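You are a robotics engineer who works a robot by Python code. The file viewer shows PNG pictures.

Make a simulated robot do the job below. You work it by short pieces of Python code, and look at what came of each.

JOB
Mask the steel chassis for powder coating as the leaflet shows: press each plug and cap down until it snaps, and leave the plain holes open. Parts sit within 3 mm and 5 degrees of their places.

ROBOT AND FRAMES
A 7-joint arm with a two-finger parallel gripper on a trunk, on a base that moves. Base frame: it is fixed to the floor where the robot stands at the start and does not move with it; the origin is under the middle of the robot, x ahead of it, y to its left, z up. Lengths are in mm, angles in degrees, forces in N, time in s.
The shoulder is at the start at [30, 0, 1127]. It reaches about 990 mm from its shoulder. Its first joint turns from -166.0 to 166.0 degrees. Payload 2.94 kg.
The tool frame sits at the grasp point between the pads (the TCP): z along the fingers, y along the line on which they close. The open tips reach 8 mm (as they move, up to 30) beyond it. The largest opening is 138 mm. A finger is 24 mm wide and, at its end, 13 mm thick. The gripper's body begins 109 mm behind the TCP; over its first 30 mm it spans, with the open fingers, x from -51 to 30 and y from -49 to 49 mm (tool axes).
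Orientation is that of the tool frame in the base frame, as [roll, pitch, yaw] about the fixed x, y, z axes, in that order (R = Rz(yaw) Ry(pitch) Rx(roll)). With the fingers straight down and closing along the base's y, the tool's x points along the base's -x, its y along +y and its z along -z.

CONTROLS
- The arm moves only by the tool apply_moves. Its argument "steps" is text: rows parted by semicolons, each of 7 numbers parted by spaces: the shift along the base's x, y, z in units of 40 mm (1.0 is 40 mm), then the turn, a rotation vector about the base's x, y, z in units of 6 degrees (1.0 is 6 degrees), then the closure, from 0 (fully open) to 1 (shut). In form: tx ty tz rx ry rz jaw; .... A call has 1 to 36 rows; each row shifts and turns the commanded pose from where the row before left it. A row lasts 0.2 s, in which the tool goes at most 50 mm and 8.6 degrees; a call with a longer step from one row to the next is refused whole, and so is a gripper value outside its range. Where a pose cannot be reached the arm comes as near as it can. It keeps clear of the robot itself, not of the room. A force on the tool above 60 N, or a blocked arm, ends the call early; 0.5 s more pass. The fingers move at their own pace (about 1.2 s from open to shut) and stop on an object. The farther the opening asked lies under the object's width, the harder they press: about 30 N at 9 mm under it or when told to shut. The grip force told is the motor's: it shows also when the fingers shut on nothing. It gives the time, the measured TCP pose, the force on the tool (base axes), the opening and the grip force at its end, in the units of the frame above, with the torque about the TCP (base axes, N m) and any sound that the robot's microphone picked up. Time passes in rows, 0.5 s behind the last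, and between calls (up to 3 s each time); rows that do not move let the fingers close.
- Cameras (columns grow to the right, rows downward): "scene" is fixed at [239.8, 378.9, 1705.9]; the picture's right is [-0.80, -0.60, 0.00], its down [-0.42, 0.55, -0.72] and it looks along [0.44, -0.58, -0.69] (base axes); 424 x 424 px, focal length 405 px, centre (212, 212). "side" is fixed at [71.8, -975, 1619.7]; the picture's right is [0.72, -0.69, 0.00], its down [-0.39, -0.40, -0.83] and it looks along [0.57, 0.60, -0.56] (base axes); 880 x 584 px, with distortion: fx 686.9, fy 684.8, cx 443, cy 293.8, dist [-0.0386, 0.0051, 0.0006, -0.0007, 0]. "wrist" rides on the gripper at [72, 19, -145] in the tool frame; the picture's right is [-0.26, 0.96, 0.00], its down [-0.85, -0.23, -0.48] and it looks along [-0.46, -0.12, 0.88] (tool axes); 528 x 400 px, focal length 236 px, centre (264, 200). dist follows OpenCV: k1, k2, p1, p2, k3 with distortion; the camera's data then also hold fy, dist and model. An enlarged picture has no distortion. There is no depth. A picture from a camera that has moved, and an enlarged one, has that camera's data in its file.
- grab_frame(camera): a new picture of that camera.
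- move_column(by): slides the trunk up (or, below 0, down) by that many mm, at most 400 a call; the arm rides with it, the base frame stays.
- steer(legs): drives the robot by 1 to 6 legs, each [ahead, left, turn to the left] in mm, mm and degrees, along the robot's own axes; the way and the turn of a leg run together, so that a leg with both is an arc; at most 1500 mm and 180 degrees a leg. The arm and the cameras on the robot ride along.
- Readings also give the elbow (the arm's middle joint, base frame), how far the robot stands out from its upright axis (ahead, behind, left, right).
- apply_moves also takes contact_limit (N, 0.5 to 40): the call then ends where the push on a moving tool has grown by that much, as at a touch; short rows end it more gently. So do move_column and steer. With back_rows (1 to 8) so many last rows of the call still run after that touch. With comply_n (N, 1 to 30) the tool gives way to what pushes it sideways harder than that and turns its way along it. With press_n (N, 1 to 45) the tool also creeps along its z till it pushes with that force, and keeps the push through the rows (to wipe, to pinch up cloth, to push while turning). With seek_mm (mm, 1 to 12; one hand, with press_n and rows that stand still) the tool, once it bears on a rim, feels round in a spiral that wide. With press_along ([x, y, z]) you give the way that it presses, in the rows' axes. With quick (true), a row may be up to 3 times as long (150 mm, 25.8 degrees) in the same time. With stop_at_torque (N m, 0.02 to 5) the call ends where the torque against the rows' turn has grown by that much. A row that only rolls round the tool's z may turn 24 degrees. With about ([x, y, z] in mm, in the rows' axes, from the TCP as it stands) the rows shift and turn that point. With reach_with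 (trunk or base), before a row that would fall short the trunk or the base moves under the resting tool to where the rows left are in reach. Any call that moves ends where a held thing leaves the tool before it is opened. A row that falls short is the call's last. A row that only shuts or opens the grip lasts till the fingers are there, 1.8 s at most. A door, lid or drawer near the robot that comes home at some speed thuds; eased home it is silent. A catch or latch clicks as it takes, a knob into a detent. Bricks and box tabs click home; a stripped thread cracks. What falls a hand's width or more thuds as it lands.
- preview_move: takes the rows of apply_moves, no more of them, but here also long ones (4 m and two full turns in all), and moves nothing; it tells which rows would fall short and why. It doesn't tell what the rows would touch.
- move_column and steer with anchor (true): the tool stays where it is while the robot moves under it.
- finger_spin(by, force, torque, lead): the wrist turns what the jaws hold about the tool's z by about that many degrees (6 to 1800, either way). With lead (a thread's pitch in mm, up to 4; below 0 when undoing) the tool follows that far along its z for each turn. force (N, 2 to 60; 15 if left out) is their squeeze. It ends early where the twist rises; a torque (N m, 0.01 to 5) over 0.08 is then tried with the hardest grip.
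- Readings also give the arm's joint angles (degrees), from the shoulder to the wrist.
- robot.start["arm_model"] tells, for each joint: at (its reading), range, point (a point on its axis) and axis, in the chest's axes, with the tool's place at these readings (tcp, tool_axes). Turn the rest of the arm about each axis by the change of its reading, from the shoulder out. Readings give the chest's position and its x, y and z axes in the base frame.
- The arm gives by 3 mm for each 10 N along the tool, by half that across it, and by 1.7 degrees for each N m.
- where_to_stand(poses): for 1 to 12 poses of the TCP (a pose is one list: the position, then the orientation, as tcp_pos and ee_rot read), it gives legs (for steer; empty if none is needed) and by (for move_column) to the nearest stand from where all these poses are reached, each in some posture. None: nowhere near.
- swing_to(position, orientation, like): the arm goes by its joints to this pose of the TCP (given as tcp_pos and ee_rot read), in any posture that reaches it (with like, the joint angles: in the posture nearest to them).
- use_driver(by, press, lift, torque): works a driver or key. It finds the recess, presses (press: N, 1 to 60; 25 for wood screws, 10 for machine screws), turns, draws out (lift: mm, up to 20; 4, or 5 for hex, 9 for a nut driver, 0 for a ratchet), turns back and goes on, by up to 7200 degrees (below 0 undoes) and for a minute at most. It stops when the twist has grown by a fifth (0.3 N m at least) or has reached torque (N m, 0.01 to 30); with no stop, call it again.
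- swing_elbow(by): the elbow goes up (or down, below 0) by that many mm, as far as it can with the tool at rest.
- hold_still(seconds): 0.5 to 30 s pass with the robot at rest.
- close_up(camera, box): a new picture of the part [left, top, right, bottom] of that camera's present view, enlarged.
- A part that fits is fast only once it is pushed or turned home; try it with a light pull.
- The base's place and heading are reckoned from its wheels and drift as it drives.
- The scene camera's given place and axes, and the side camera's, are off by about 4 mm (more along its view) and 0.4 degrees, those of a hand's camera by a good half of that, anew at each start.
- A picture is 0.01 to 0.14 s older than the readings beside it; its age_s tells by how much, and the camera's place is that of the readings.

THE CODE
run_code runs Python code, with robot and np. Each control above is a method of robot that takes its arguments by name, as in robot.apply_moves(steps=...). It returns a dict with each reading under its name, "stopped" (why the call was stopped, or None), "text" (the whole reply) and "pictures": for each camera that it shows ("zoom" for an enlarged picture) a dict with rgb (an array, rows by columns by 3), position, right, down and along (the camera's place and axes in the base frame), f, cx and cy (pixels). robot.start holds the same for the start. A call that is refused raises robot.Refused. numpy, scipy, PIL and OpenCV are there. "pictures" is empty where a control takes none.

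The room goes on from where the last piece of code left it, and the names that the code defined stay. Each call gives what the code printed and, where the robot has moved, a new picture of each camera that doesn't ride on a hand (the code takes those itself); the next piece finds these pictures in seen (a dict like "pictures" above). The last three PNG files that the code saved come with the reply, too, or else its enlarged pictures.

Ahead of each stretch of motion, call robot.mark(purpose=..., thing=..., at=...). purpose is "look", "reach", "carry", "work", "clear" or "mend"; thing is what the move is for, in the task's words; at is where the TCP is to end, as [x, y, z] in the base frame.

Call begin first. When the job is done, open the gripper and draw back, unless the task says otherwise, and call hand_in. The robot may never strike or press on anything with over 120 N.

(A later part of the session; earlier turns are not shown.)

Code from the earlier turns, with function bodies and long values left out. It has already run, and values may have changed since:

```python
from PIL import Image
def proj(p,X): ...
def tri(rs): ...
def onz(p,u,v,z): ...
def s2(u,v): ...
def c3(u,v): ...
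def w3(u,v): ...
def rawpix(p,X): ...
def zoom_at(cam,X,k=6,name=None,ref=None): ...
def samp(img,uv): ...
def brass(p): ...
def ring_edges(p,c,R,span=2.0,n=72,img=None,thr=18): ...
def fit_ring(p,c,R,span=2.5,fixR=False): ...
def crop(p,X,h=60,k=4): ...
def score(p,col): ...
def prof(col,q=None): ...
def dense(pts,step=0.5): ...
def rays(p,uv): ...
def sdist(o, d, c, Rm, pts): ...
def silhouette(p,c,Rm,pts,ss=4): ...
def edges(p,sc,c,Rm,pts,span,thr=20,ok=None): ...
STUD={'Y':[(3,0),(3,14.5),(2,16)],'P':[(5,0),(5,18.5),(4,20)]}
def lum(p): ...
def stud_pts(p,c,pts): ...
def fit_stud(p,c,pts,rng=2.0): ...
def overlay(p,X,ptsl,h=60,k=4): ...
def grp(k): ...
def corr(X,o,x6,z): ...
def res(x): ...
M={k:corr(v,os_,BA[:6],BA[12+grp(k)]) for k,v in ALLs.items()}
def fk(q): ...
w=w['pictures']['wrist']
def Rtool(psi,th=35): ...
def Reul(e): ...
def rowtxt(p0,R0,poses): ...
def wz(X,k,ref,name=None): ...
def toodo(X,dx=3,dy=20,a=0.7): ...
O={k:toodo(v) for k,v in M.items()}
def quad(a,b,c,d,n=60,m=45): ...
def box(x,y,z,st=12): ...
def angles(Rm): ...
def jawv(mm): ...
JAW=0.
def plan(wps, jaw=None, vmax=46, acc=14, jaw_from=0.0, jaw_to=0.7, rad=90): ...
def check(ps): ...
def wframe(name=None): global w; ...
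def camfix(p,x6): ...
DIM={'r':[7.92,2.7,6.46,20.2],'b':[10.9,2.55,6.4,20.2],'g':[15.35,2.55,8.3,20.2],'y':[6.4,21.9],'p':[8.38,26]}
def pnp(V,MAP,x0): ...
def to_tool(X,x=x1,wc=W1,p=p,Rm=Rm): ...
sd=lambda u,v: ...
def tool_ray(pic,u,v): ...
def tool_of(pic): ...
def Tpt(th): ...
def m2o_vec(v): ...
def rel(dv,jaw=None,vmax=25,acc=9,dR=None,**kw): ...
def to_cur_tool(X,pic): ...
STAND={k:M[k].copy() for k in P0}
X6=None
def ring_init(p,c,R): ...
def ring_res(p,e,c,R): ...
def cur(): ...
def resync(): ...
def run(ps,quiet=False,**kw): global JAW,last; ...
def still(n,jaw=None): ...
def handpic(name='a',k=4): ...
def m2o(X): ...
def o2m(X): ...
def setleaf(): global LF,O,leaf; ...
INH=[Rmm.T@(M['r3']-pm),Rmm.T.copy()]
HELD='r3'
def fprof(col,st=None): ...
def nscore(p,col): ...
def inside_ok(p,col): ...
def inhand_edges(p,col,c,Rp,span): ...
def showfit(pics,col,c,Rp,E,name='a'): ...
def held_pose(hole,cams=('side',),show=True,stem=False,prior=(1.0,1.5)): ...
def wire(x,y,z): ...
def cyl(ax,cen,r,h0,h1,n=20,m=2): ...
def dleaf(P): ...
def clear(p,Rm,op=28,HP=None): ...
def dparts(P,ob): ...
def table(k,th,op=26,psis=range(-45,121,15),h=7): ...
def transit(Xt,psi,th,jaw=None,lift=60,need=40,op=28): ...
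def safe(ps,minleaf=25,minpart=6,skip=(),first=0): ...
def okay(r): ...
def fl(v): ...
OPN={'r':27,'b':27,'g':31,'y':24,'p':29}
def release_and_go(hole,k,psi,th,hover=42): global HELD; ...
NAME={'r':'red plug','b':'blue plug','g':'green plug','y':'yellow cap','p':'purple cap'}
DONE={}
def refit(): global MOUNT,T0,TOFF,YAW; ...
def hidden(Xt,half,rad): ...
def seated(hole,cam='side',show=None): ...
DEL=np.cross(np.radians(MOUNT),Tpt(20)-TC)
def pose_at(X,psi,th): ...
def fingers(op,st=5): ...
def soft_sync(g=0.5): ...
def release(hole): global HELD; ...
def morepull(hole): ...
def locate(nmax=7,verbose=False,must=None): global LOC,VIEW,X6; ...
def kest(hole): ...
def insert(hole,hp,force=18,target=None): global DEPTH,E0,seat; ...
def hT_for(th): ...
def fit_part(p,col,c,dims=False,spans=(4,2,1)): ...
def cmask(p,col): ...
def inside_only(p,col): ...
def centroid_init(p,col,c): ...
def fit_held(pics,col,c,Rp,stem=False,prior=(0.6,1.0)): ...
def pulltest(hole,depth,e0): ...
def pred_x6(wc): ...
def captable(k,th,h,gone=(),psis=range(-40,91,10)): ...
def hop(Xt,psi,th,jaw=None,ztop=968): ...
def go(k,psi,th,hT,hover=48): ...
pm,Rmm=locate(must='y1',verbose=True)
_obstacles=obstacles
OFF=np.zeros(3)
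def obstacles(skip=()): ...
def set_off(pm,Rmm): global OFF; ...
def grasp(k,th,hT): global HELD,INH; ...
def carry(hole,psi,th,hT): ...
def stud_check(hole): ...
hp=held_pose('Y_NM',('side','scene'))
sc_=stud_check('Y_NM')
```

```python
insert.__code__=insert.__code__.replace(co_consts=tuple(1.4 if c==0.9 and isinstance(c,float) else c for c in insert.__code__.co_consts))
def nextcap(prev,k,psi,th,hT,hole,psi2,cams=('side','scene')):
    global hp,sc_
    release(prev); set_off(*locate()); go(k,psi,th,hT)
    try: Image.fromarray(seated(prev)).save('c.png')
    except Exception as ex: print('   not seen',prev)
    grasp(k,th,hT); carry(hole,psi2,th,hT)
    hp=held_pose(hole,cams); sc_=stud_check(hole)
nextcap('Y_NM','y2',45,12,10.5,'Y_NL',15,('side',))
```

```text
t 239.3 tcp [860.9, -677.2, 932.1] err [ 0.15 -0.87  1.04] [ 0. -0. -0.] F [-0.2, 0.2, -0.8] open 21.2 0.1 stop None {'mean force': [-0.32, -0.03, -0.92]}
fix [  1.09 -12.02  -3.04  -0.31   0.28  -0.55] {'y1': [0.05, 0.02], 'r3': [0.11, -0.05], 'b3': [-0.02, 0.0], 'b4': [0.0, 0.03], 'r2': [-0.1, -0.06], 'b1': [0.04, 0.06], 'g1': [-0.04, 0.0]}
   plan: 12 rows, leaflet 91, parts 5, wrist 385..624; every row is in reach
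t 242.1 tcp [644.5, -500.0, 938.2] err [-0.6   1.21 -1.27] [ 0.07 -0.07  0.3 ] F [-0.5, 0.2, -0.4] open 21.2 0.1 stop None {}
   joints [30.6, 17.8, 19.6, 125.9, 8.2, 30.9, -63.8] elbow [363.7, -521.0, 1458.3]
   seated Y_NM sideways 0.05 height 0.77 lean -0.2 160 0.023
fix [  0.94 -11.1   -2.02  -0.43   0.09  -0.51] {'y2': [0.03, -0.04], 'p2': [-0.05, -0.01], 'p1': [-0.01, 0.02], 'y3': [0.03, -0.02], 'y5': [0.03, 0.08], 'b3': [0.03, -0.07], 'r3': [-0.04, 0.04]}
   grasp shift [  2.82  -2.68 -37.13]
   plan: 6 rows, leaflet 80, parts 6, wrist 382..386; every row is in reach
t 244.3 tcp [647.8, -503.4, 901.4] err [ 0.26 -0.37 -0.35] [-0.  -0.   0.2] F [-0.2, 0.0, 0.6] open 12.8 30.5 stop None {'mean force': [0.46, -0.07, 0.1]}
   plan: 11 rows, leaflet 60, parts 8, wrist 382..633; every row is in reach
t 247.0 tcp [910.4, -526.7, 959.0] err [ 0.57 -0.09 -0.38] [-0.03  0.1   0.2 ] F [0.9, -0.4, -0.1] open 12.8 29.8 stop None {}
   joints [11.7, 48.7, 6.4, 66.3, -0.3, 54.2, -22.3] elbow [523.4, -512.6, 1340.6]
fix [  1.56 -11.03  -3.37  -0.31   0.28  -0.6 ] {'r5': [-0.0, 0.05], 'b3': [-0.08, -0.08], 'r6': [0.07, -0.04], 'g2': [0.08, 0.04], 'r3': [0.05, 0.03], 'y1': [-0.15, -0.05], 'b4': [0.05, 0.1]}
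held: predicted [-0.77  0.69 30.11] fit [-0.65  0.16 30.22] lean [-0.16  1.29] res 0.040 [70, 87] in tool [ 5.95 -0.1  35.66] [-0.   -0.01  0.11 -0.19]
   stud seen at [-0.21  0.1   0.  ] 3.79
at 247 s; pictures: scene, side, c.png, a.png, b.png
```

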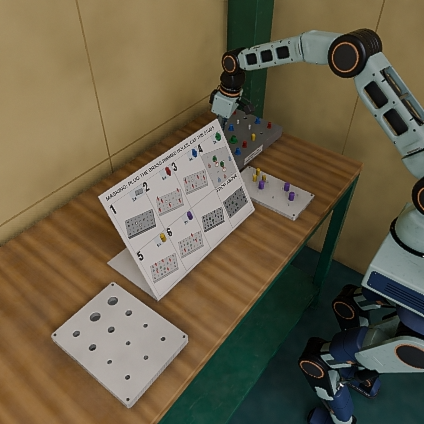

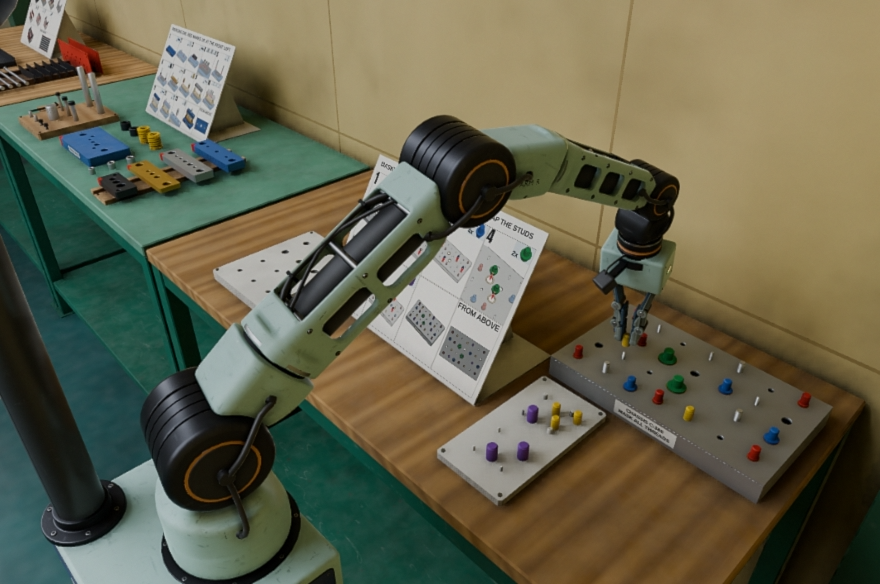

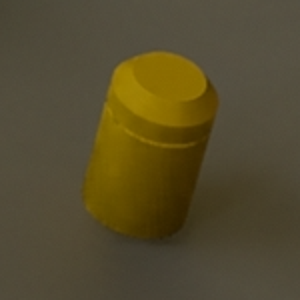

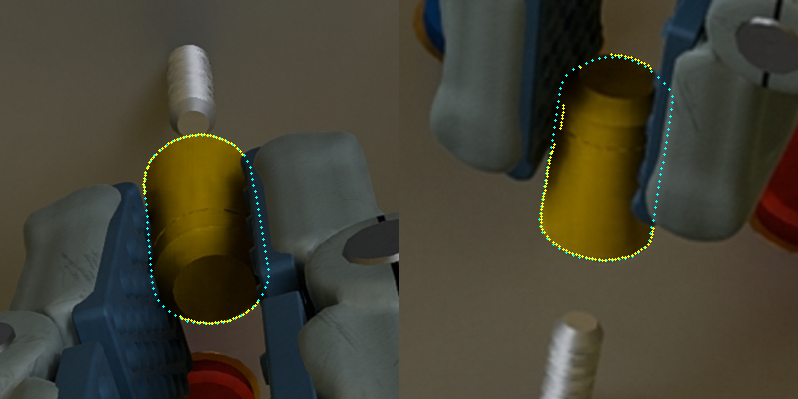

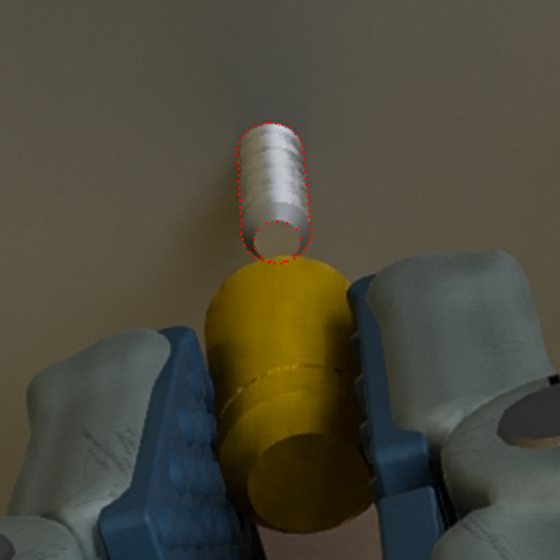

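```python
STAND['y1'][2]=M['Y_NM'][2]+.75
release.__code__=release.__code__.replace(co_consts=tuple((0,0,.75) if c==(0,0,.4) else (0.75 if c==0.4 else c) for c in release.__code__.co_consts))
insert('Y_NL',hp,18,target=(sc_+M['Y_NL'])/2)
nextcap('Y_NL','y5',14,27,10.5,'Y_R',-8)
```

```text
t 249.5 tcp [910.2, -527.7, 928.8] err [ 0.36 -0.68 11.54] [-0.03 -0.63  0.16] F [-1.1, 0.4, 19.4] open 12.5 29.9 stop None {'mean force': [-1.51, 0.99, 18.75], 'heard': 'snap'}
fix [  1.57 -11.4   -3.58  -0.45   0.27  -0.63] {'r5': [0.01, 0.05], 'b3': [-0.08, -0.1], 'r6': [0.09, 0.03], 'g2': [0.04, -0.01], 'r3': [-0.02, 0.04], 'b4': [-0.03, 0.05]}
   pressed: base at [ 0.21 -0.43  0.22]
t 250.8 tcp [910.4, -527.7, 928.8] err [-0.25 -0.89 -2.38] [ 0.03 -0.1   0.1 ] F [2.9, -0.3, -2.3] open 12.5 29.9 stop None {'mean force': [3.16, 0.92, -3.06]}
fix [  1.49 -12.09  -2.85  -0.36   0.2   -0.68] {'r5': [-0.04, 0.05], 'b3': [-0.08, -0.08], 'r6': [0.08, 0.01], 'g2': [0.03, 0.01], 'r3': [-0.0, 0.04], 'b4': [-0.0, 0.01]}
   pulled to 1.9: base at [ 0.08 -0.45  0.13] k 1.57 (est 1.61)
t 251.8 tcp [910.2, -527.7, 928.7] err [-0.45 -0.89 -2.48] [-0.09 -0.03  0.08] F [-0.1, -0.8, 0.0] open 21.6 0.1 stop None {'mean force': [0.48, 0.26, 0.15]}
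fix [  1.49 -12.26  -2.75  -0.3    0.2   -0.68] {'y2': [-0.2, 0.05], 'r5': [0.08, 0.03], 'b3': [-0.05, -0.11], 'r6': [0.16, 0.06], 'g2': [0.07, -0.02], 'r3': [0.01, 0.02], 'b4': [-0.02, 0.03]}
   plan: 9 rows, leaflet 78, parts 4, wrist 416..632; every row is in reach
t 254.1 tcp [749.3, -550.9, 940.8] err [-1.23  0.62  1.61] [-0.04 -0.22 -0.15] F [-0.4, 0.5, -0.2] open 21.6 0.0 stop None {}
   joints [38.0, 25.4, 23.3, 119.9, 17.8, 13.9, -48.4] elbow [390.2, -562.7, 1440.3]
   seated Y_NL sideways 0.04 height 0.53 lean -0.2 160 0.040
fix [  2.58 -11.66  -2.78  -0.19   0.21  -0.65] {'y5': [0.0, 0.07], 'y3': [-0.06, -0.06], 'y4': [0.09, 0.01], 'p3': [-0.01, -0.0], 'y2': [0.01, 0.01], 'y1': [-0.01, -0.01], 'r5': [-0.07, -0.01]}
   grasp shift [  1.37  -0.55 -39.94]
   plan: 6 rows, leaflet 105, parts 5, wrist 413..416; every row is in reach
t 256.3 tcp [750.2, -551.9, 900.1] err [-1.01 -0.16 -0.1 ] [-0.04 -0.22 -0.15] F [0.6, 0.6, 0.1] open 12.8 30.1 stop None {'mean force': [-0.03, -0.32, 0.12]}
   plan: 11 rows, leaflet 105, parts 6, wrist 413..660; every row is in reach
t 259.0 tcp [963.0, -734.6, 958.7] err [ 1.75 -0.43 -0.4 ] [0.28 0.06 0.04] F [0.4, 0.5, 0.0] open 12.8 29.7 stop None {}
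   joints [24.6, 56.4, 1.6, 55.5, 8.6, 42.4, -20.4] elbow [529.9, -586.8, 1295.3]
fix [  2.36 -13.51  -2.62  -0.05   0.31  -0.59] {'b4': [0.08, -0.03], 'b1': [0.09, 0.07], 'r2': [-0.09, -0.02], 'g1': [-0.04, -0.03]}
held: predicted [ 1.16 -0.95 29.94] fit [ 1.05 -0.57 31.15] lean [ 0.31 -1.66] res 0.033 [77, 77, 46] in tool [ 9.86  0.81 33.7 ] [ 0.   -0.    0.01 -0.1   0.11 -0.14]
   stud seen at [-0.2   0.18  0.  ] 3.23
at 259 s; pictures: scene, side, c.png, a.png, b.png
```

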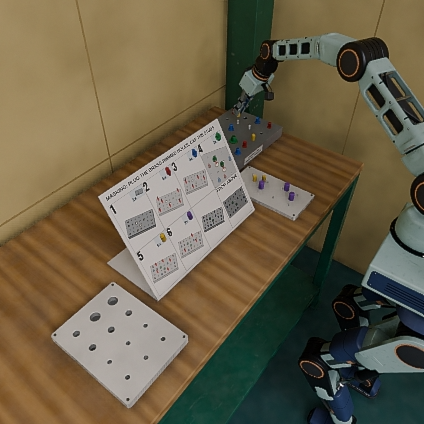

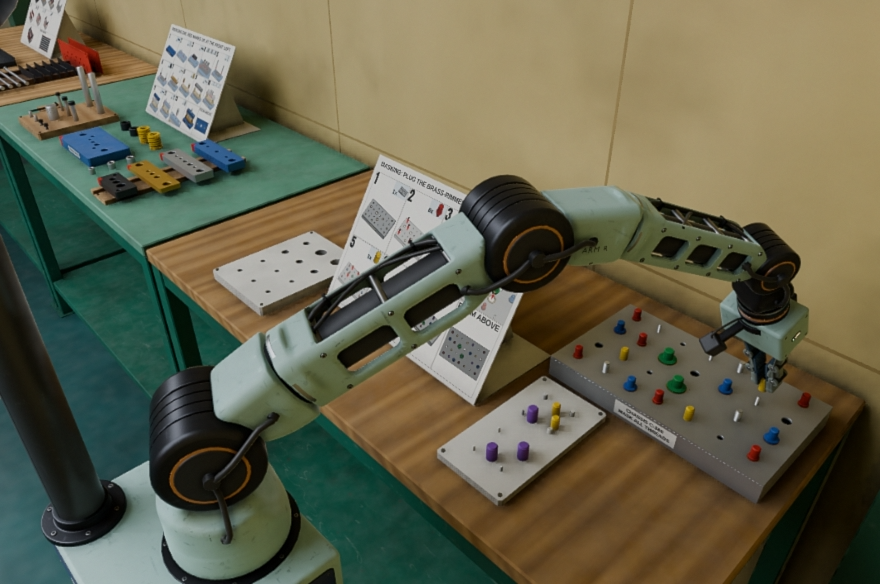

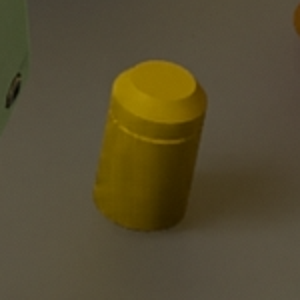

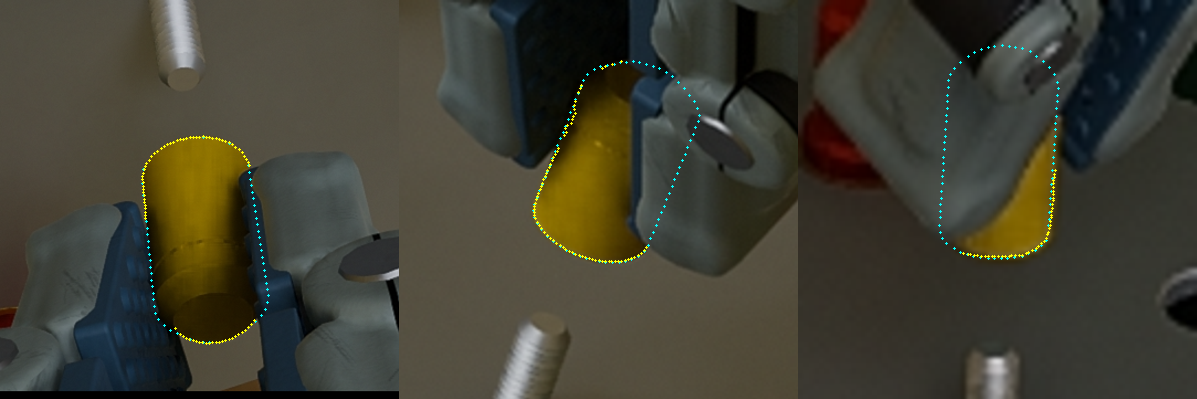

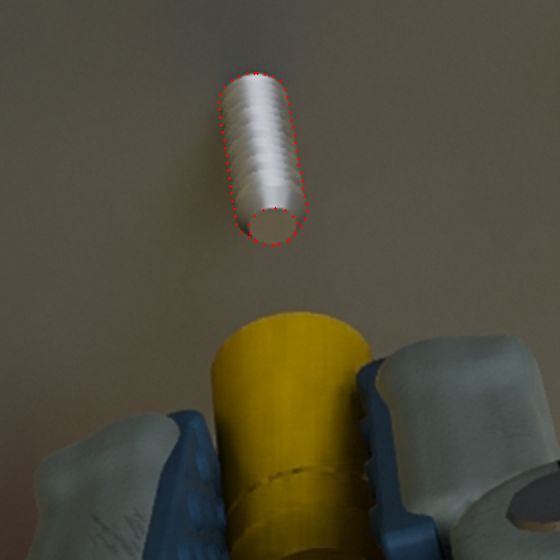

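```python
STAND['y2'][2]=M['Y_NL'][2]+.53
insert('Y_R',hp,18,target=(sc_+M['Y_R'])/2)
nextcap('Y_R','y4',10,28,11.3,'Y_FL',5,('side',))
```

```text
t 261.5 tcp [960.8, -734.1, 927.8] err [ 1.02 -0.67 14.8 ] [-0.08 -1.2   0.05] F [-0.8, 0.9, 18.0] open 12.8 29.8 stop None {'mean force': [-0.73, 1.5, 18.12], 'heard': 'snap'}
fix [  2.38 -12.77  -3.06  -0.11   0.31  -0.53] {'b4': [0.04, 0.01], 'b1': [0.07, 0.09], 'r2': [-0.11, -0.04], 'g2': [0.11, -0.05], 'g1': [-0.05, -0.01]}
   pressed: base at [0.04 0.24 0.48]
t 262.8 tcp [961.5, -733.5, 927.1] err [ 0.7   0.07 -2.32] [ 0.18 -0.02  0.19] F [2.6, 0.0, -2.4] open 12.8 29.9 stop None {'mean force': [2.46, 0.54, -2.32]}
fix [  2.15 -13.92  -3.1   -0.05   0.34  -0.55] {'b4': [0.07, 0.01], 'b1': [0.08, 0.06], 'r2': [-0.11, -0.02], 'g2': [0.09, -0.03], 'g1': [-0.07, -0.03]}
   pulled to 1.7: base at [-0.09  0.47  0.42] k 1.24 (est 1.29)
t 263.4 tcp [960.2, -735.8, 929.5] err [-0.6  -2.23  0.08] [0.19 0.07 0.19] F [-0.2, 0.2, 0.4] open 21.7 0.1 stop None {'mean force': [1.16, 0.47, -1.03]}
fix [  1.51 -12.65  -2.9   -0.17   0.22  -0.58] {'y5': [-0.16, 0.1], 'b4': [0.09, -0.02], 'b1': [0.11, 0.03], 'r2': [-0.11, -0.04], 'g2': [0.09, -0.07], 'g1': [-0.03, 0.0]}
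   plan: 12 rows, leaflet 73, parts 3, wrist 390..658; every row is in reach
t 266.2 tcp [740.5, -516.4, 937.5] err [-0.16 -0.18 -1.64] [ 0.07  0.11 -0.25] F [0.1, 0.1, -0.5] open 21.7 0.0 stop None {}
   joints [31.2, 22.6, 21.4, 125.1, 16.2, 7.9, -37.9] elbow [387.0, -532.5, 1445.8]
   seated Y_R sideways 0.06 height 0.51 lean -0.2 160 0.032
fix [  2.51 -10.62  -2.65  -0.21   0.14  -0.69] {'y4': [0.09, 0.01], 'y3': [-0.04, -0.01], 'p3': [-0.01, -0.02], 'r3': [-0.09, 0.06], 'y2': [0.67, -0.02], 'y1': [0.06, -0.06], 'r5': [-0.44, 0.0]}
   grasp shift [  1.23  -1.46 -37.2 ]
   plan: 6 rows, leaflet 71, parts 7, wrist 388..390; every row is in reach
t 268.2 tcp [740.5, -518.1, 901.0] err [-1.05 -0.57 -0.52] [-0.  -0.  -0.3] F [1.0, -0.3, -0.2] open 12.7 29.6 stop None {'mean force': [-0.43, -0.03, -0.01]}
   plan: 11 rows, leaflet 65, parts 8, wrist 388..660; every row is in reach
t 270.9 tcp [1014.2, -527.0, 962.4] err [0.01 0.85 2.55] [ 0.1  -0.09  0.05] F [-0.7, 0.6, 0.4] open 12.7 30.1 stop None {}
   joints [9.2, 55.9, 3.3, 56.3, 5.0, 40.4, -15.5] elbow [550.5, -504.9, 1302.4]
fix [  3.57 -13.    -3.02  -0.16   0.25  -0.63] {'r5': [0.09, 0.05], 'r1': [-0.08, 0.03], 'b2': [0.05, -0.04], 'g1': [-0.07, -0.05]}
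held: predicted [-0.25  0.25 31.62] fit [-0.74 -0.18 31.46] lean [0.24 0.8 ] res 0.036 [66, 85] in tool [11.45  0.06 35.37] [-0.01 -0.   -0.14 -0.05]
   stud seen at [-0.03  0.2   0.  ] 2.86
at 271 s; pictures: scene, side, c.png, a.png, b.png
```

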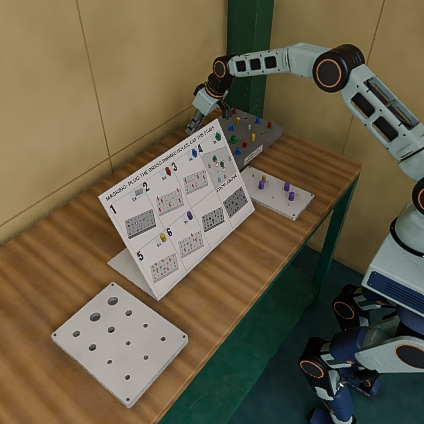

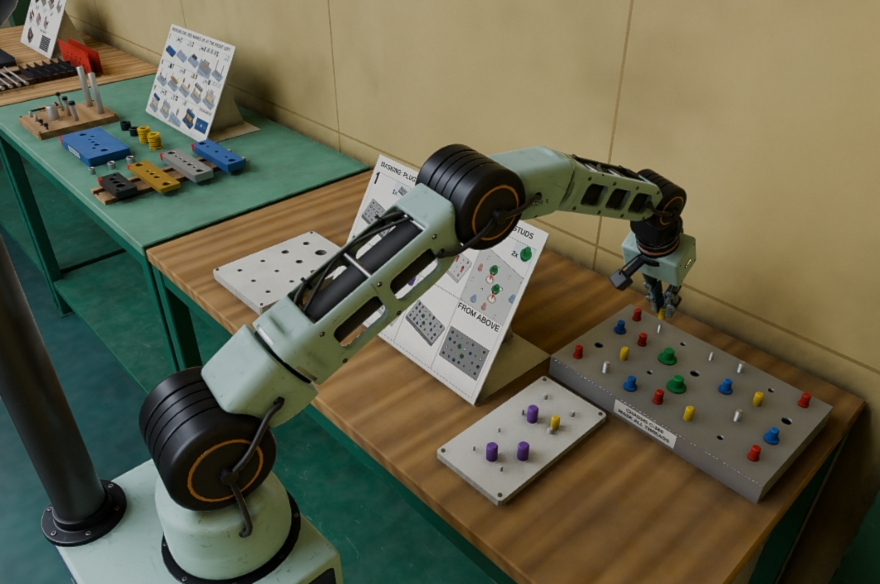

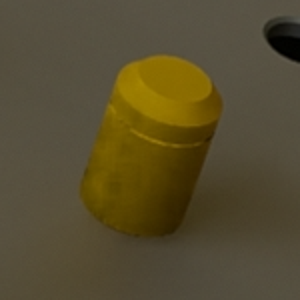

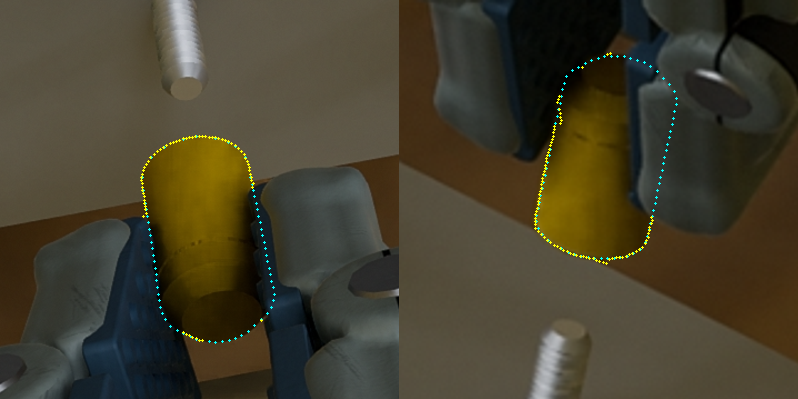

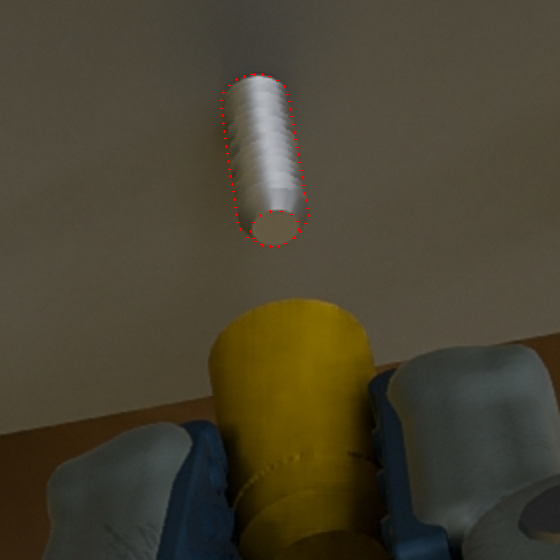

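```python
STAND['y5'][2]=M['Y_R'][2]+.51
hp=held_pose('Y_FL',('side','scene'))
insert('Y_FL',hp,18,target=(sc_+M['Y_FL'])/2)
nextcap('Y_FL','y3',9,27,11.5,'Y_FM',-5,('side','scene'))
```

```text
fix [  3.57 -12.99  -3.02  -0.16   0.25  -0.63] {'r5': [0.08, 0.04], 'r1': [-0.07, 0.04], 'b2': [0.05, -0.04], 'g1': [-0.07, -0.06]}
held: predicted [-0.25  0.25 31.63] fit [-0.96 -0.17 31.68] lean [0.13 0.6 ] res 0.035 [70, 84, 9] in tool [11.54  0.09 35.08] [ 0.    0.   -0.08  0.02  0.22 -0.02]
t 273.6 tcp [1014.4, -528.2, 928.9] err [ 0.61 -1.   14.61] [ 0.09 -1.1  -0.1 ] F [-4.1, 1.2, 18.4] open 12.7 29.9 stop None {'mean force': [-4.6, 0.63, 19.44], 'heard': 'snap'}
fix [  2.39 -11.27  -2.    -0.14   0.22  -0.63] {'r5': [0.04, 0.04], 'r1': [-0.07, 0.04], 'b2': [0.07, -0.07], 'g1': [-0.06, -0.05]}
   pressed: base at [ 0.81 -0.08  0.23]
t 274.9 tcp [1014.8, -528.2, 929.0] err [-0.03 -1.09 -2.49] [0.09 0.01 0.05] F [-0.8, 0.3, -3.6] open 12.7 29.6 stop None {'mean force': [0.15, 0.18, -3.66]}
fix [  3.13 -12.12  -2.01  -0.14   0.19  -0.65] {'r5': [0.05, 0.05], 'r1': [-0.08, 0.03], 'b2': [0.06, -0.07], 'g1': [-0.05, -0.05]}
   pulled to 2.3: base at [ 0.49 -0.08  0.19] k 1.34 (est 1.27)
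t 275.7 tcp [1015.3, -528.0, 931.0] err [ 0.47 -0.89 -0.49] [0.09 0.01 0.05] F [-0.3, 0.6, 0.0] open 21.6 0.1 stop None {'mean force': [-0.25, 0.18, -1.65]}
fix [  2.05 -12.25  -1.93  -0.19   0.15  -0.59] {'y4': [0.02, 0.19], 'r5': [0.04, 0.01], 'r1': [-0.1, -0.07], 'b2': [0.12, -0.06], 'g1': [-0.14, -0.11]}
   plan: 11 rows, leaflet 74, parts 4, wrist 374..659; every row is in reach
t 278.3 tcp [717.9, -533.3, 937.6] err [ 1.08  0.47 -1.59] [-0.16 -0.13  0.01] F [0.7, 0.5, -0.3] open 21.6 0.0 stop None {}
   joints [36.3, 20.9, 23.6, 127.9, 17.8, 8.2, -41.4] elbow [376.6, -539.4, 1455.7]
   seated Y_FL sideways 0.17 height 0.84 lean -0.2 160 0.023
fix [  2.39 -11.06  -2.52  -0.24   0.32  -0.5 ] {'y3': [-0.04, -0.04], 'p3': [0.01, -0.03], 'p2': [0.0, 0.05], 'y2': [0.75, 0.02], 'y1': [-0.08, 0.04], 'r5': [-0.56, -0.02]}
   grasp shift [ -0.74  -1.01 -36.45]
   plan: 6 rows, leaflet 92, parts 5, wrist 370..374; every row is in reach
t 280.5 tcp [716.9, -535.1, 902.3] err [ 0.32 -0.53  0.04] [-0.07 -0.11  0.05] F [-1.5, -0.4, -0.1] open 12.7 30.2 stop None {'mean force': [0.08, 0.07, -0.07]}
   plan: 12 rows, leaflet 94, parts 3, wrist 371..675; every row is in reach
t 283.4 tcp [1009.9, -631.4, 961.1] err [-0.53 -1.75  1.  ] [ 0.09 -0.01  0.05] F [-0.5, 1.5, 0.7] open 12.7 29.8 stop None {}
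   joints [14.1, 59.5, -1.1, 49.0, 7.0, 45.0, -12.6] elbow [554.9, -536.1, 1282.4]
fix [  3.29 -12.92  -2.12  -0.2    0.23  -0.67] {'g1': [0.02, -0.07], 'b4': [0.12, 0.02], 'y4': [0.03, 0.27], 'r5': [0.02, -0.13], 'y5': [-0.12, -0.08], 'r1': [-0.04, -0.11], 'r4': [-0.06, 0.12]}
held: predicted [ 0.18 -1.05 31.18] fit [ 0.88 -0.84 31.27] lean [ 0.06 -0.89] res 0.022 [58, 74, 11] in tool [10.06  0.73 35.98] [ 0.   -0.    0.25 -0.05 -0.03  0.02]
   stud seen at [0.02 0.17 0.  ] 3.13
at 283 s; pictures: scene, side, c.png, a.png, b.png
```

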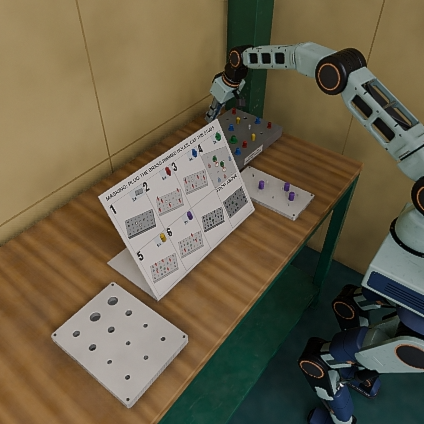

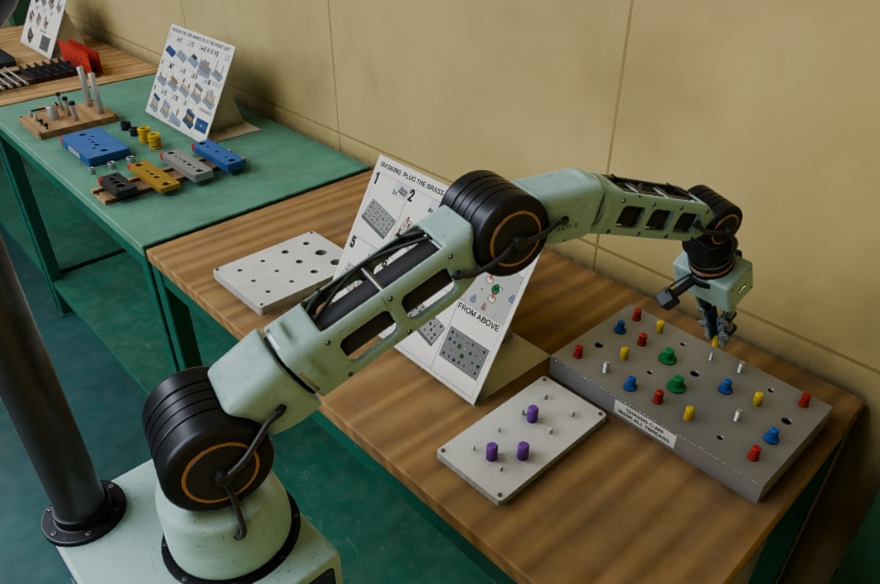

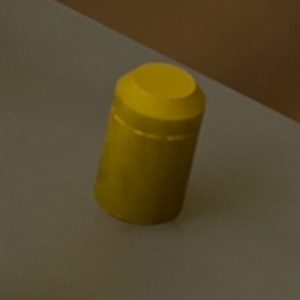

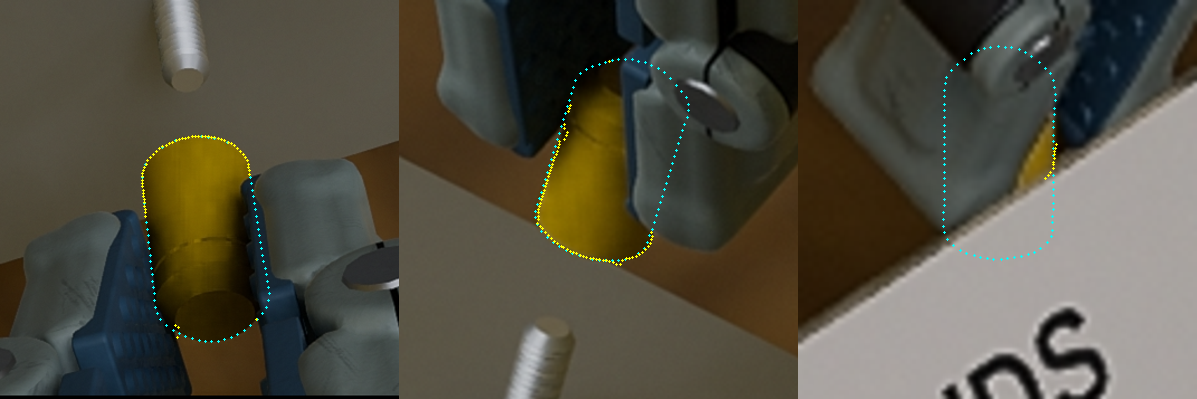

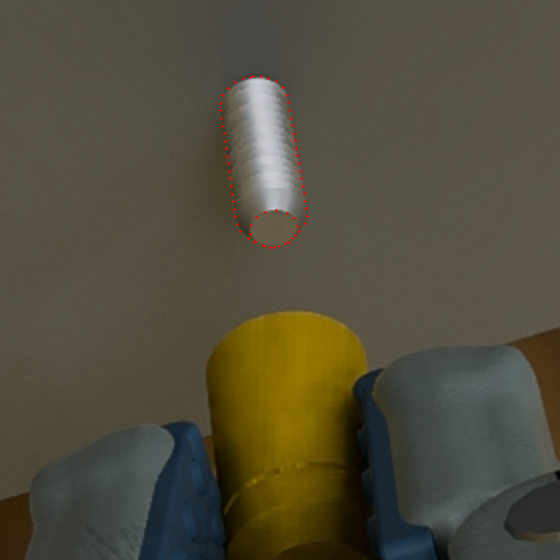

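```python
insert('Y_FM',hp,18,target=(sc_+M['Y_FM'])/2)
nextcap('Y_FM','p2',-15,16,12.5,'P_R',-15,('side','scene'))
```

```text
t 286.1 tcp [1010.3, -629.3, 929.2] err [ 2.13 -0.21 15.31] [ 0.07 -1.21  0.09] F [-4.3, 2.4, 21.1] open 12.7 29.5 stop None {'mean force': [-3.71, 1.8, 20.15], 'heard': 'snap'}
fix [  2.85 -13.25  -3.    -0.28   0.21  -0.57] {'g1': [0.04, -0.07], 'b4': [0.09, 0.03], 'y4': [0.05, 0.27], 'r5': [0.04, -0.12], 'y5': [-0.09, -0.13], 'r1': [-0.07, -0.12], 'r4': [-0.12, 0.2]}
   pressed: base at [0.01 0.42 0.91]
t 287.4 tcp [1010.8, -629.4, 929.3] err [ 1.57 -0.22 -2.12] [0.1  0.09 0.05] F [-0.2, 1.0, -1.7] open 12.7 29.4 stop None {'mean force': [0.18, -0.26, -1.61]}
fix [  2.51 -13.78  -2.44  -0.15   0.28  -0.6 ] {'g1': [0.02, -0.07], 'b4': [0.09, 0.03], 'y4': [0.06, 0.28], 'r5': [0.04, -0.12], 'y5': [-0.09, -0.12], 'r1': [-0.09, -0.14], 'r4': [-0.07, 0.15]}
   pulled to 2.3: base at [-0.33  0.47  0.88] k 1.24 (est 1.25)
t 288.1 tcp [1009.7, -629.3, 932.9] err [ 0.47 -0.12  1.48] [0.01 0.1  0.  ] F [0.4, 0.6, 0.1] open 22.0 0.1 stop None {'mean force': [0.15, -0.4, -0.78]}
fix [  3.04 -13.26  -2.58  -0.07   0.26  -0.56] {'y3': [-0.07, 0.13], 'g1': [0.01, -0.14], 'b4': [0.08, 0.0], 'y4': [0.05, 0.25], 'r5': [0.03, -0.17], 'y5': [-0.11, -0.07], 'r1': [-0.02, -0.07]}
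   plan: 13 rows, leaflet 115, parts 6, wrist 343..672; every row is in reach
t 291.2 tcp [639.5, -537.1, 939.6] err [0.04 0.72 0.11] [-0.14 -0.17 -0.13] F [-0.2, 0.8, 0.8] open 26.1 0.0 stop None {}
   joints [3.1, 12.5, -8.1, 133.8, 1.0, 17.7, 4.0] elbow [349.8, -469.2, 1472.1]
   seated Y_FM sideways 0.08 height 0.74 lean -0.1 160 0.031
fix [  2.13 -12.34  -2.18  -0.21   0.33  -0.48] {'p2': [-0.01, -0.01], 'p1': [0.01, -0.02], 'p3': [0.04, 0.05], 'r6': [0.07, -0.02]}
   grasp shift [  0.44  -0.54 -36.03]
   plan: 6 rows, leaflet 109, parts 7, wrist 338..343; every row is in reach
t 293.4 tcp [639.9, -539.4, 902.5] err [ 0.02 -1.59 -0.92] [-0.14 -0.17 -0.13] F [-1.2, -0.4, -0.3] open 16.9 29.7 stop None {'mean force': [-0.22, -0.12, 0.12]}
   plan: 12 rows, leaflet 113, parts 2, wrist 338..660; every row is in reach
Traceback (most recent call last):
  File "code60", line 3, in <module>
    nextcap('Y_FM','p2',-15,16,12.5,'P_R',-15,('side','scene'))
    ~~~~~~~^^^^^^^^^^^^^^^^^^^^^^^^^^^^^^^^^^^^^^^^^^^^^^^^^^^^
  File "code56", line 8, in nextcap
    grasp(k,th,hT); carry(hole,psi2,th,hT)
                    ~~~~~^^^^^^^^^^^^^^^^^
  File "code54", line 19, in carry
    sh=STUD[hole[0]][-1][1]; ps=safe(hop(O[hole]+[0,0,sh+14+hT],psi,th,None,968),minpart=2.0)
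                                ~~~~^^^^^^^^^^^^^^^^^^^^^^^^^^^^^^^^^^^^^^^^^^^^^^^^^^^^^^^^^
  File "code31", line 33, in safe
    assert c[:,0].min()>=minleaf and dp>=minpart and t.startswith('every row'), 'unsafe plan'
           ^^^^^^^^^^^^^^^^^^^^^^^^^^^^^^^^^^^^^^^^^^^^^^^^^^^^^^^^^^^^^^^^^^^
AssertionError: unsafe plan
at 293 s; pictures: scene, side, c.png
```

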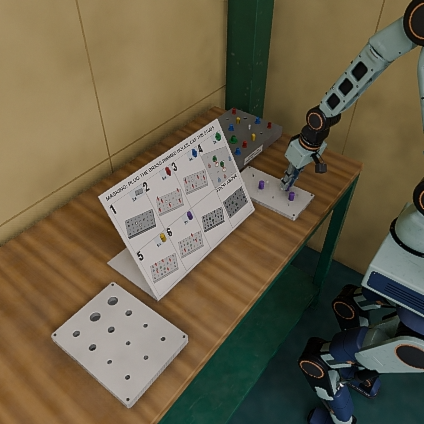

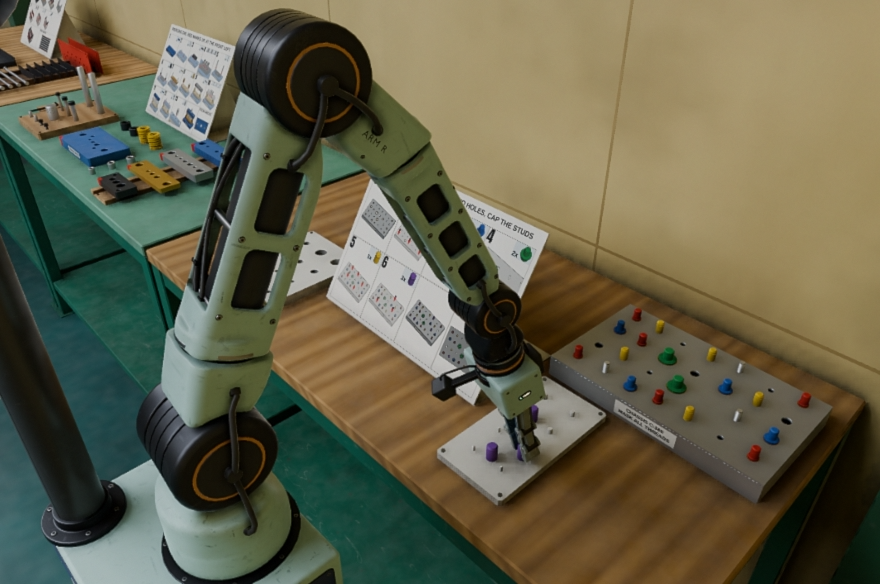

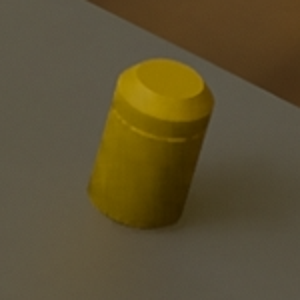

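```python
def carry(hole,psi,th,hT):
    sh=STUD[hole[0]][-1][1]; ps=hop(O[hole]+[0,0,sh+14+hT],psi,th,None,975); p,Rm=cur()
    assert np.linalg.norm((ps[1][0]-p)[:2])<0.3 and ps[1][0][2]-p[2]>20
    safe(ps,minpart=8,first=1)
    robot.mark(purpose='carry',thing=NAME[HELD[0]],at=fl(pose_at(O[hole]+[0,0,hT],psi,th)[0]))
    r=run(ps); okay(r); assert r['opening']>10; soft_sync(); print('   joints',r['joint angles'],'elbow',r['elbow'])
carry('P_R',-15,16,12.5)
hp=held_pose('P_R',('side','scene')); sc_=stud_check('P_R')
```

```text
plan: 13 rows, leaflet 113, parts 6, wrist 338..660; every row is in reach
Traceback (most recent call last):
  File "code61", line 8, in <module>
    carry('P_R',-15,16,12.5)
    ~~~~~^^^^^^^^^^^^^^^^^^^
  File "code61", line 5, in carry
    safe(ps,minpart=8,first=1)
    ~~~~^^^^^^^^^^^^^^^^^^^^^^
  File "code31", line 33, in safe
    assert c[:,0].min()>=minleaf and dp>=minpart and t.startswith('every row'), 'unsafe plan'
           ^^^^^^^^^^^^^^^^^^^^^^^^^^^^^^^^^^^^^^^^^^^^^^^^^^^^^^^^^^^^^^^^^^^
AssertionError: unsafe plan
at 293 s; pictures: scene, side
```

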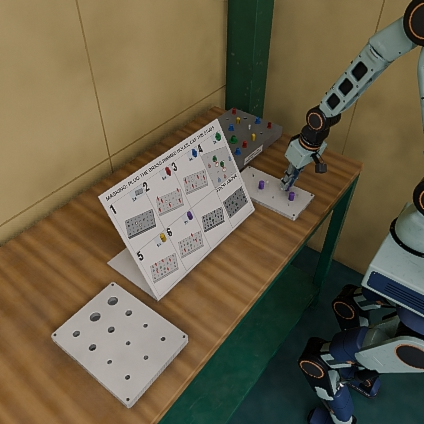

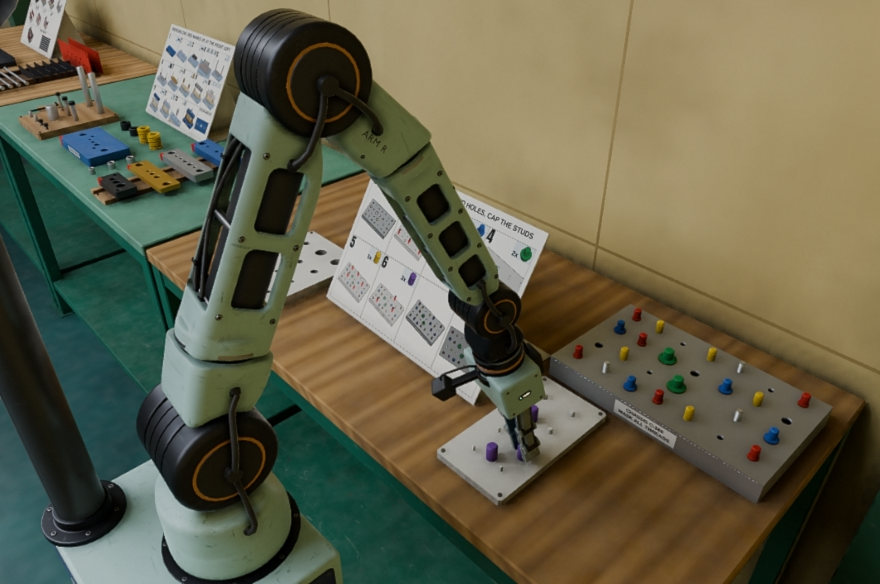

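```python
def carry(hole,psi,th,hT):
    sh=STUD[hole[0]][-1][1]; ps=hop(O[hole]+[0,0,sh+14+hT],psi,th,None,975); p,Rm=cur()
    assert np.linalg.norm((ps[1][0]-p)[:2])<0.3 and ps[1][0][2]-p[2]>20
    safe(ps,minpart=8,first=2)
    robot.mark(purpose='carry',thing=NAME[HELD[0]],at=fl(pose_at(O[hole]+[0,0,hT],psi,th)[0]))
    r=run(ps); okay(r); assert r['opening']>10; soft_sync(); print('   joints',r['joint angles'],'elbow',r['elbow'])
carry('P_R',-15,16,12.5)
hp=held_pose('P_R',('side','scene')); sc_=stud_check('P_R')
```

```text
plan: 13 rows, leaflet 113, parts 15, wrist 338..660; every row is in reach
t 296.5 tcp [910.4, -730.9, 964.9] err [-0.12 -1.82 -0.5 ] [-0.14 -0.17 -0.13] F [-0.2, 0.6, 0.4] open 16.9 29.8 stop None {}
   joints [20.3, 53.8, -6.4, 56.2, 8.9, 54.3, -11.8] elbow [526.0, -568.5, 1313.1]
fix [  2.24 -12.36  -3.13  -0.18   0.31  -0.59] {'b1': [0.1, 0.0], 'b4': [0.12, -0.06], 'y1': [-0.13, 0.06], 'r2': [-0.1, -0.02], 'g2': [0.16, -0.12], 'r4': [-0.13, 0.08], 'y3': [-0.09, 0.07]}
held: predicted [-0.25 -1.87 34.  ] fit [-0.7  -1.81 35.19] lean [-0.12  0.43] res 0.026 [77, 58, 53] in tool [ 7.78  0.38 36.25] [ 0.   -0.    0.04 -0.16  0.27 -0.08]
   stud seen at [-0.15 -0.13  0.  ] 3.19
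at 296 s; pictures: scene, side, a.png, b.png
```

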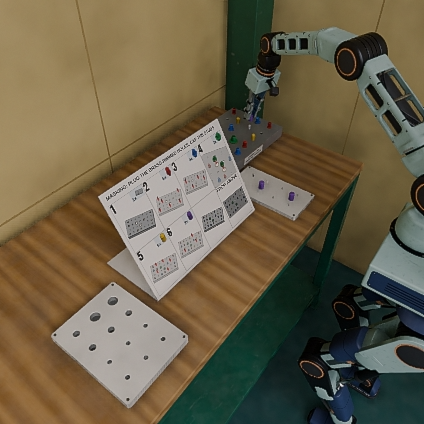

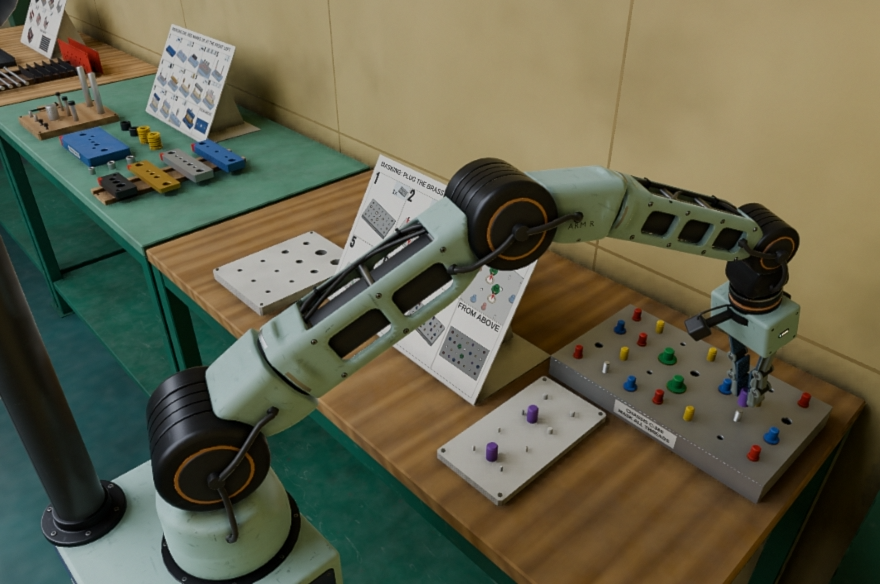

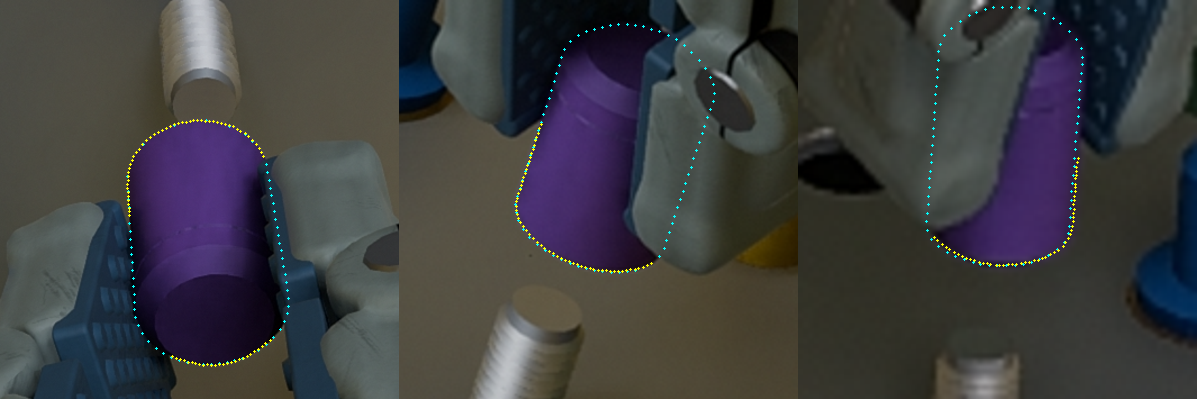

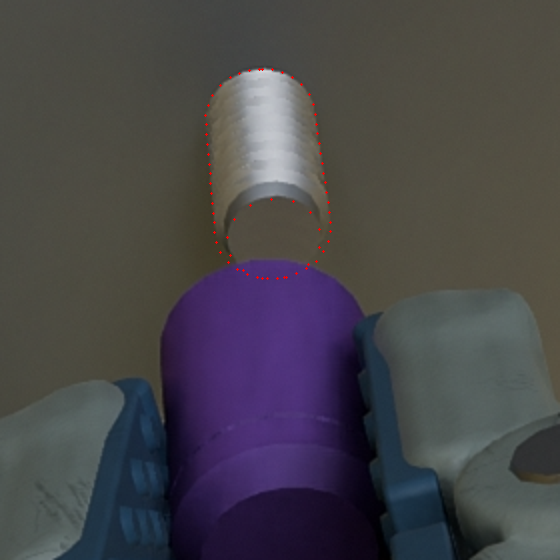

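```python
insert('P_R',hp,20,target=(sc_+M['P_R'])/2)
nextcap('P_R','p1',35,10,13.5,'P_NL',40,('side',))
```

```text
t 299.3 tcp [911.3, -729.2, 929.8] err [ 1.27 -1.35 14.42] [-0.47 -1.01 -0.16] F [-2.9, 0.2, 20.2] open 16.9 29.6 stop None {'mean force': [-2.36, -0.32, 20.44], 'heard': 'snap'}
fix [  2.25 -12.39  -3.88  -0.24   0.38  -0.55] {'b1': [0.13, 0.01], 'b4': [0.11, -0.06], 'y1': [-0.13, 0.06], 'r2': [-0.1, -0.03], 'g2': [0.16, -0.12], 'r4': [-0.16, 0.08], 'y3': [-0.09, 0.07]}
   pressed: base at [-0.14 -0.28  0.52]
t 300.6 tcp [911.8, -729.4, 929.8] err [ 0.78 -1.28 -2.06] [-0.28  0.08 -0.28] F [-1.6, -0.3, -5.0] open 16.9 29.5 stop None {'mean force': [-1.51, -1.04, -3.76]}
fix [  0.58 -13.1   -2.77  -0.17   0.31  -0.55] {'b1': [0.11, 0.03], 'b4': [0.1, -0.06], 'y1': [-0.12, 0.07], 'r2': [-0.09, -0.01], 'g2': [0.16, -0.13], 'r4': [-0.12, 0.06], 'y3': [-0.13, 0.06]}
   pulled to 1.7: base at [-0.33 -0.24  0.47] k 1.47 (est 1.44)
t 302.1 tcp [911.5, -729.4, 929.7] err [ 0.48 -1.28 -2.16] [-0.12 -0.07 -0.13] F [0.0, 0.3, -0.4] open 25.5 0.2 stop None {'mean force': [-0.3, 0.07, -0.42]}
fix [  0.84 -12.88  -2.64  -0.24   0.34  -0.55] {'p2': [-0.27, 0.01], 'b4': [0.16, -0.03], 'y1': [-0.04, 0.11], 'r2': [0.01, -0.07], 'g2': [0.21, -0.12], 'r4': [0.02, 0.04], 'y3': [-0.16, 0.05]}
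   plan: 14 rows, leaflet 117, parts 5, wrist 349..658; every row is in reach
t 305.4 tcp [606.2, -508.7, 939.2] err [-0.27 -0.6  -0.24] [-0.06  0.08  0.1 ] F [-0.3, -0.1, 0.3] open 25.5 0.0 stop None {}
   joints [24.3, 12.2, 11.6, 132.5, 10.1, 29.2, -56.2] elbow [339.7, -499.1, 1473.0]
   seated P_R sideways 0.04 height 0.47 lean -0.1 160 0.048
fix [  1.43 -10.26  -2.35  -0.36   0.15  -0.5 ] {'p1': [0.01, -0.01]}
   grasp shift [  1.73  -2.1  -34.58]
   plan: 6 rows, leaflet 105, parts 6, wrist 344..349; every row is in reach
t 307.5 tcp [608.1, -511.3, 905.6] err [ 0.04 -1.14  0.9 ] [-0.06  0.08  0.1 ] F [-0.3, 0.2, 0.6] open 16.6 29.6 stop None {'mean force': [0.09, 0.19, 0.15]}
   plan: 11 rows, leaflet 69, parts 15, wrist 345..606; every row is in reach
t 310.1 tcp [861.7, -526.7, 967.7] err [ 1.51 -1.38  1.36] [-0.08 -0.06  0.08] F [-0.3, -1.0, 0.1] open 16.6 29.6 stop None {}
   joints [15.9, 43.2, 9.9, 74.9, 0.8, 55.6, -48.9] elbow [501.4, -525.3, 1367.3]
fix [  1.27 -10.74  -2.71  -0.41   0.11  -0.59] {'b3': [-0.02, -0.05], 'r6': [0.02, -0.01], 'r3': [0.11, -0.03], 'g2': [0.12, 0.01], 'g1': [-0.02, -0.01], 'b2': [-0.05, 0.03], 'y1': [-0.18, 0.12]}
held: predicted [-1.06  0.71 36.11] fit [-0.91  0.63 35.94] lean [-0.37  0.62] res 0.023 [47, 66] in tool [ 5.85  0.3  38.98] [0.   0.   0.06 0.05]
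   stud seen at [-0.21 -0.03  0.  ] 3.03
at 310 s; pictures: scene, side, c.png, a.png, b.png
```

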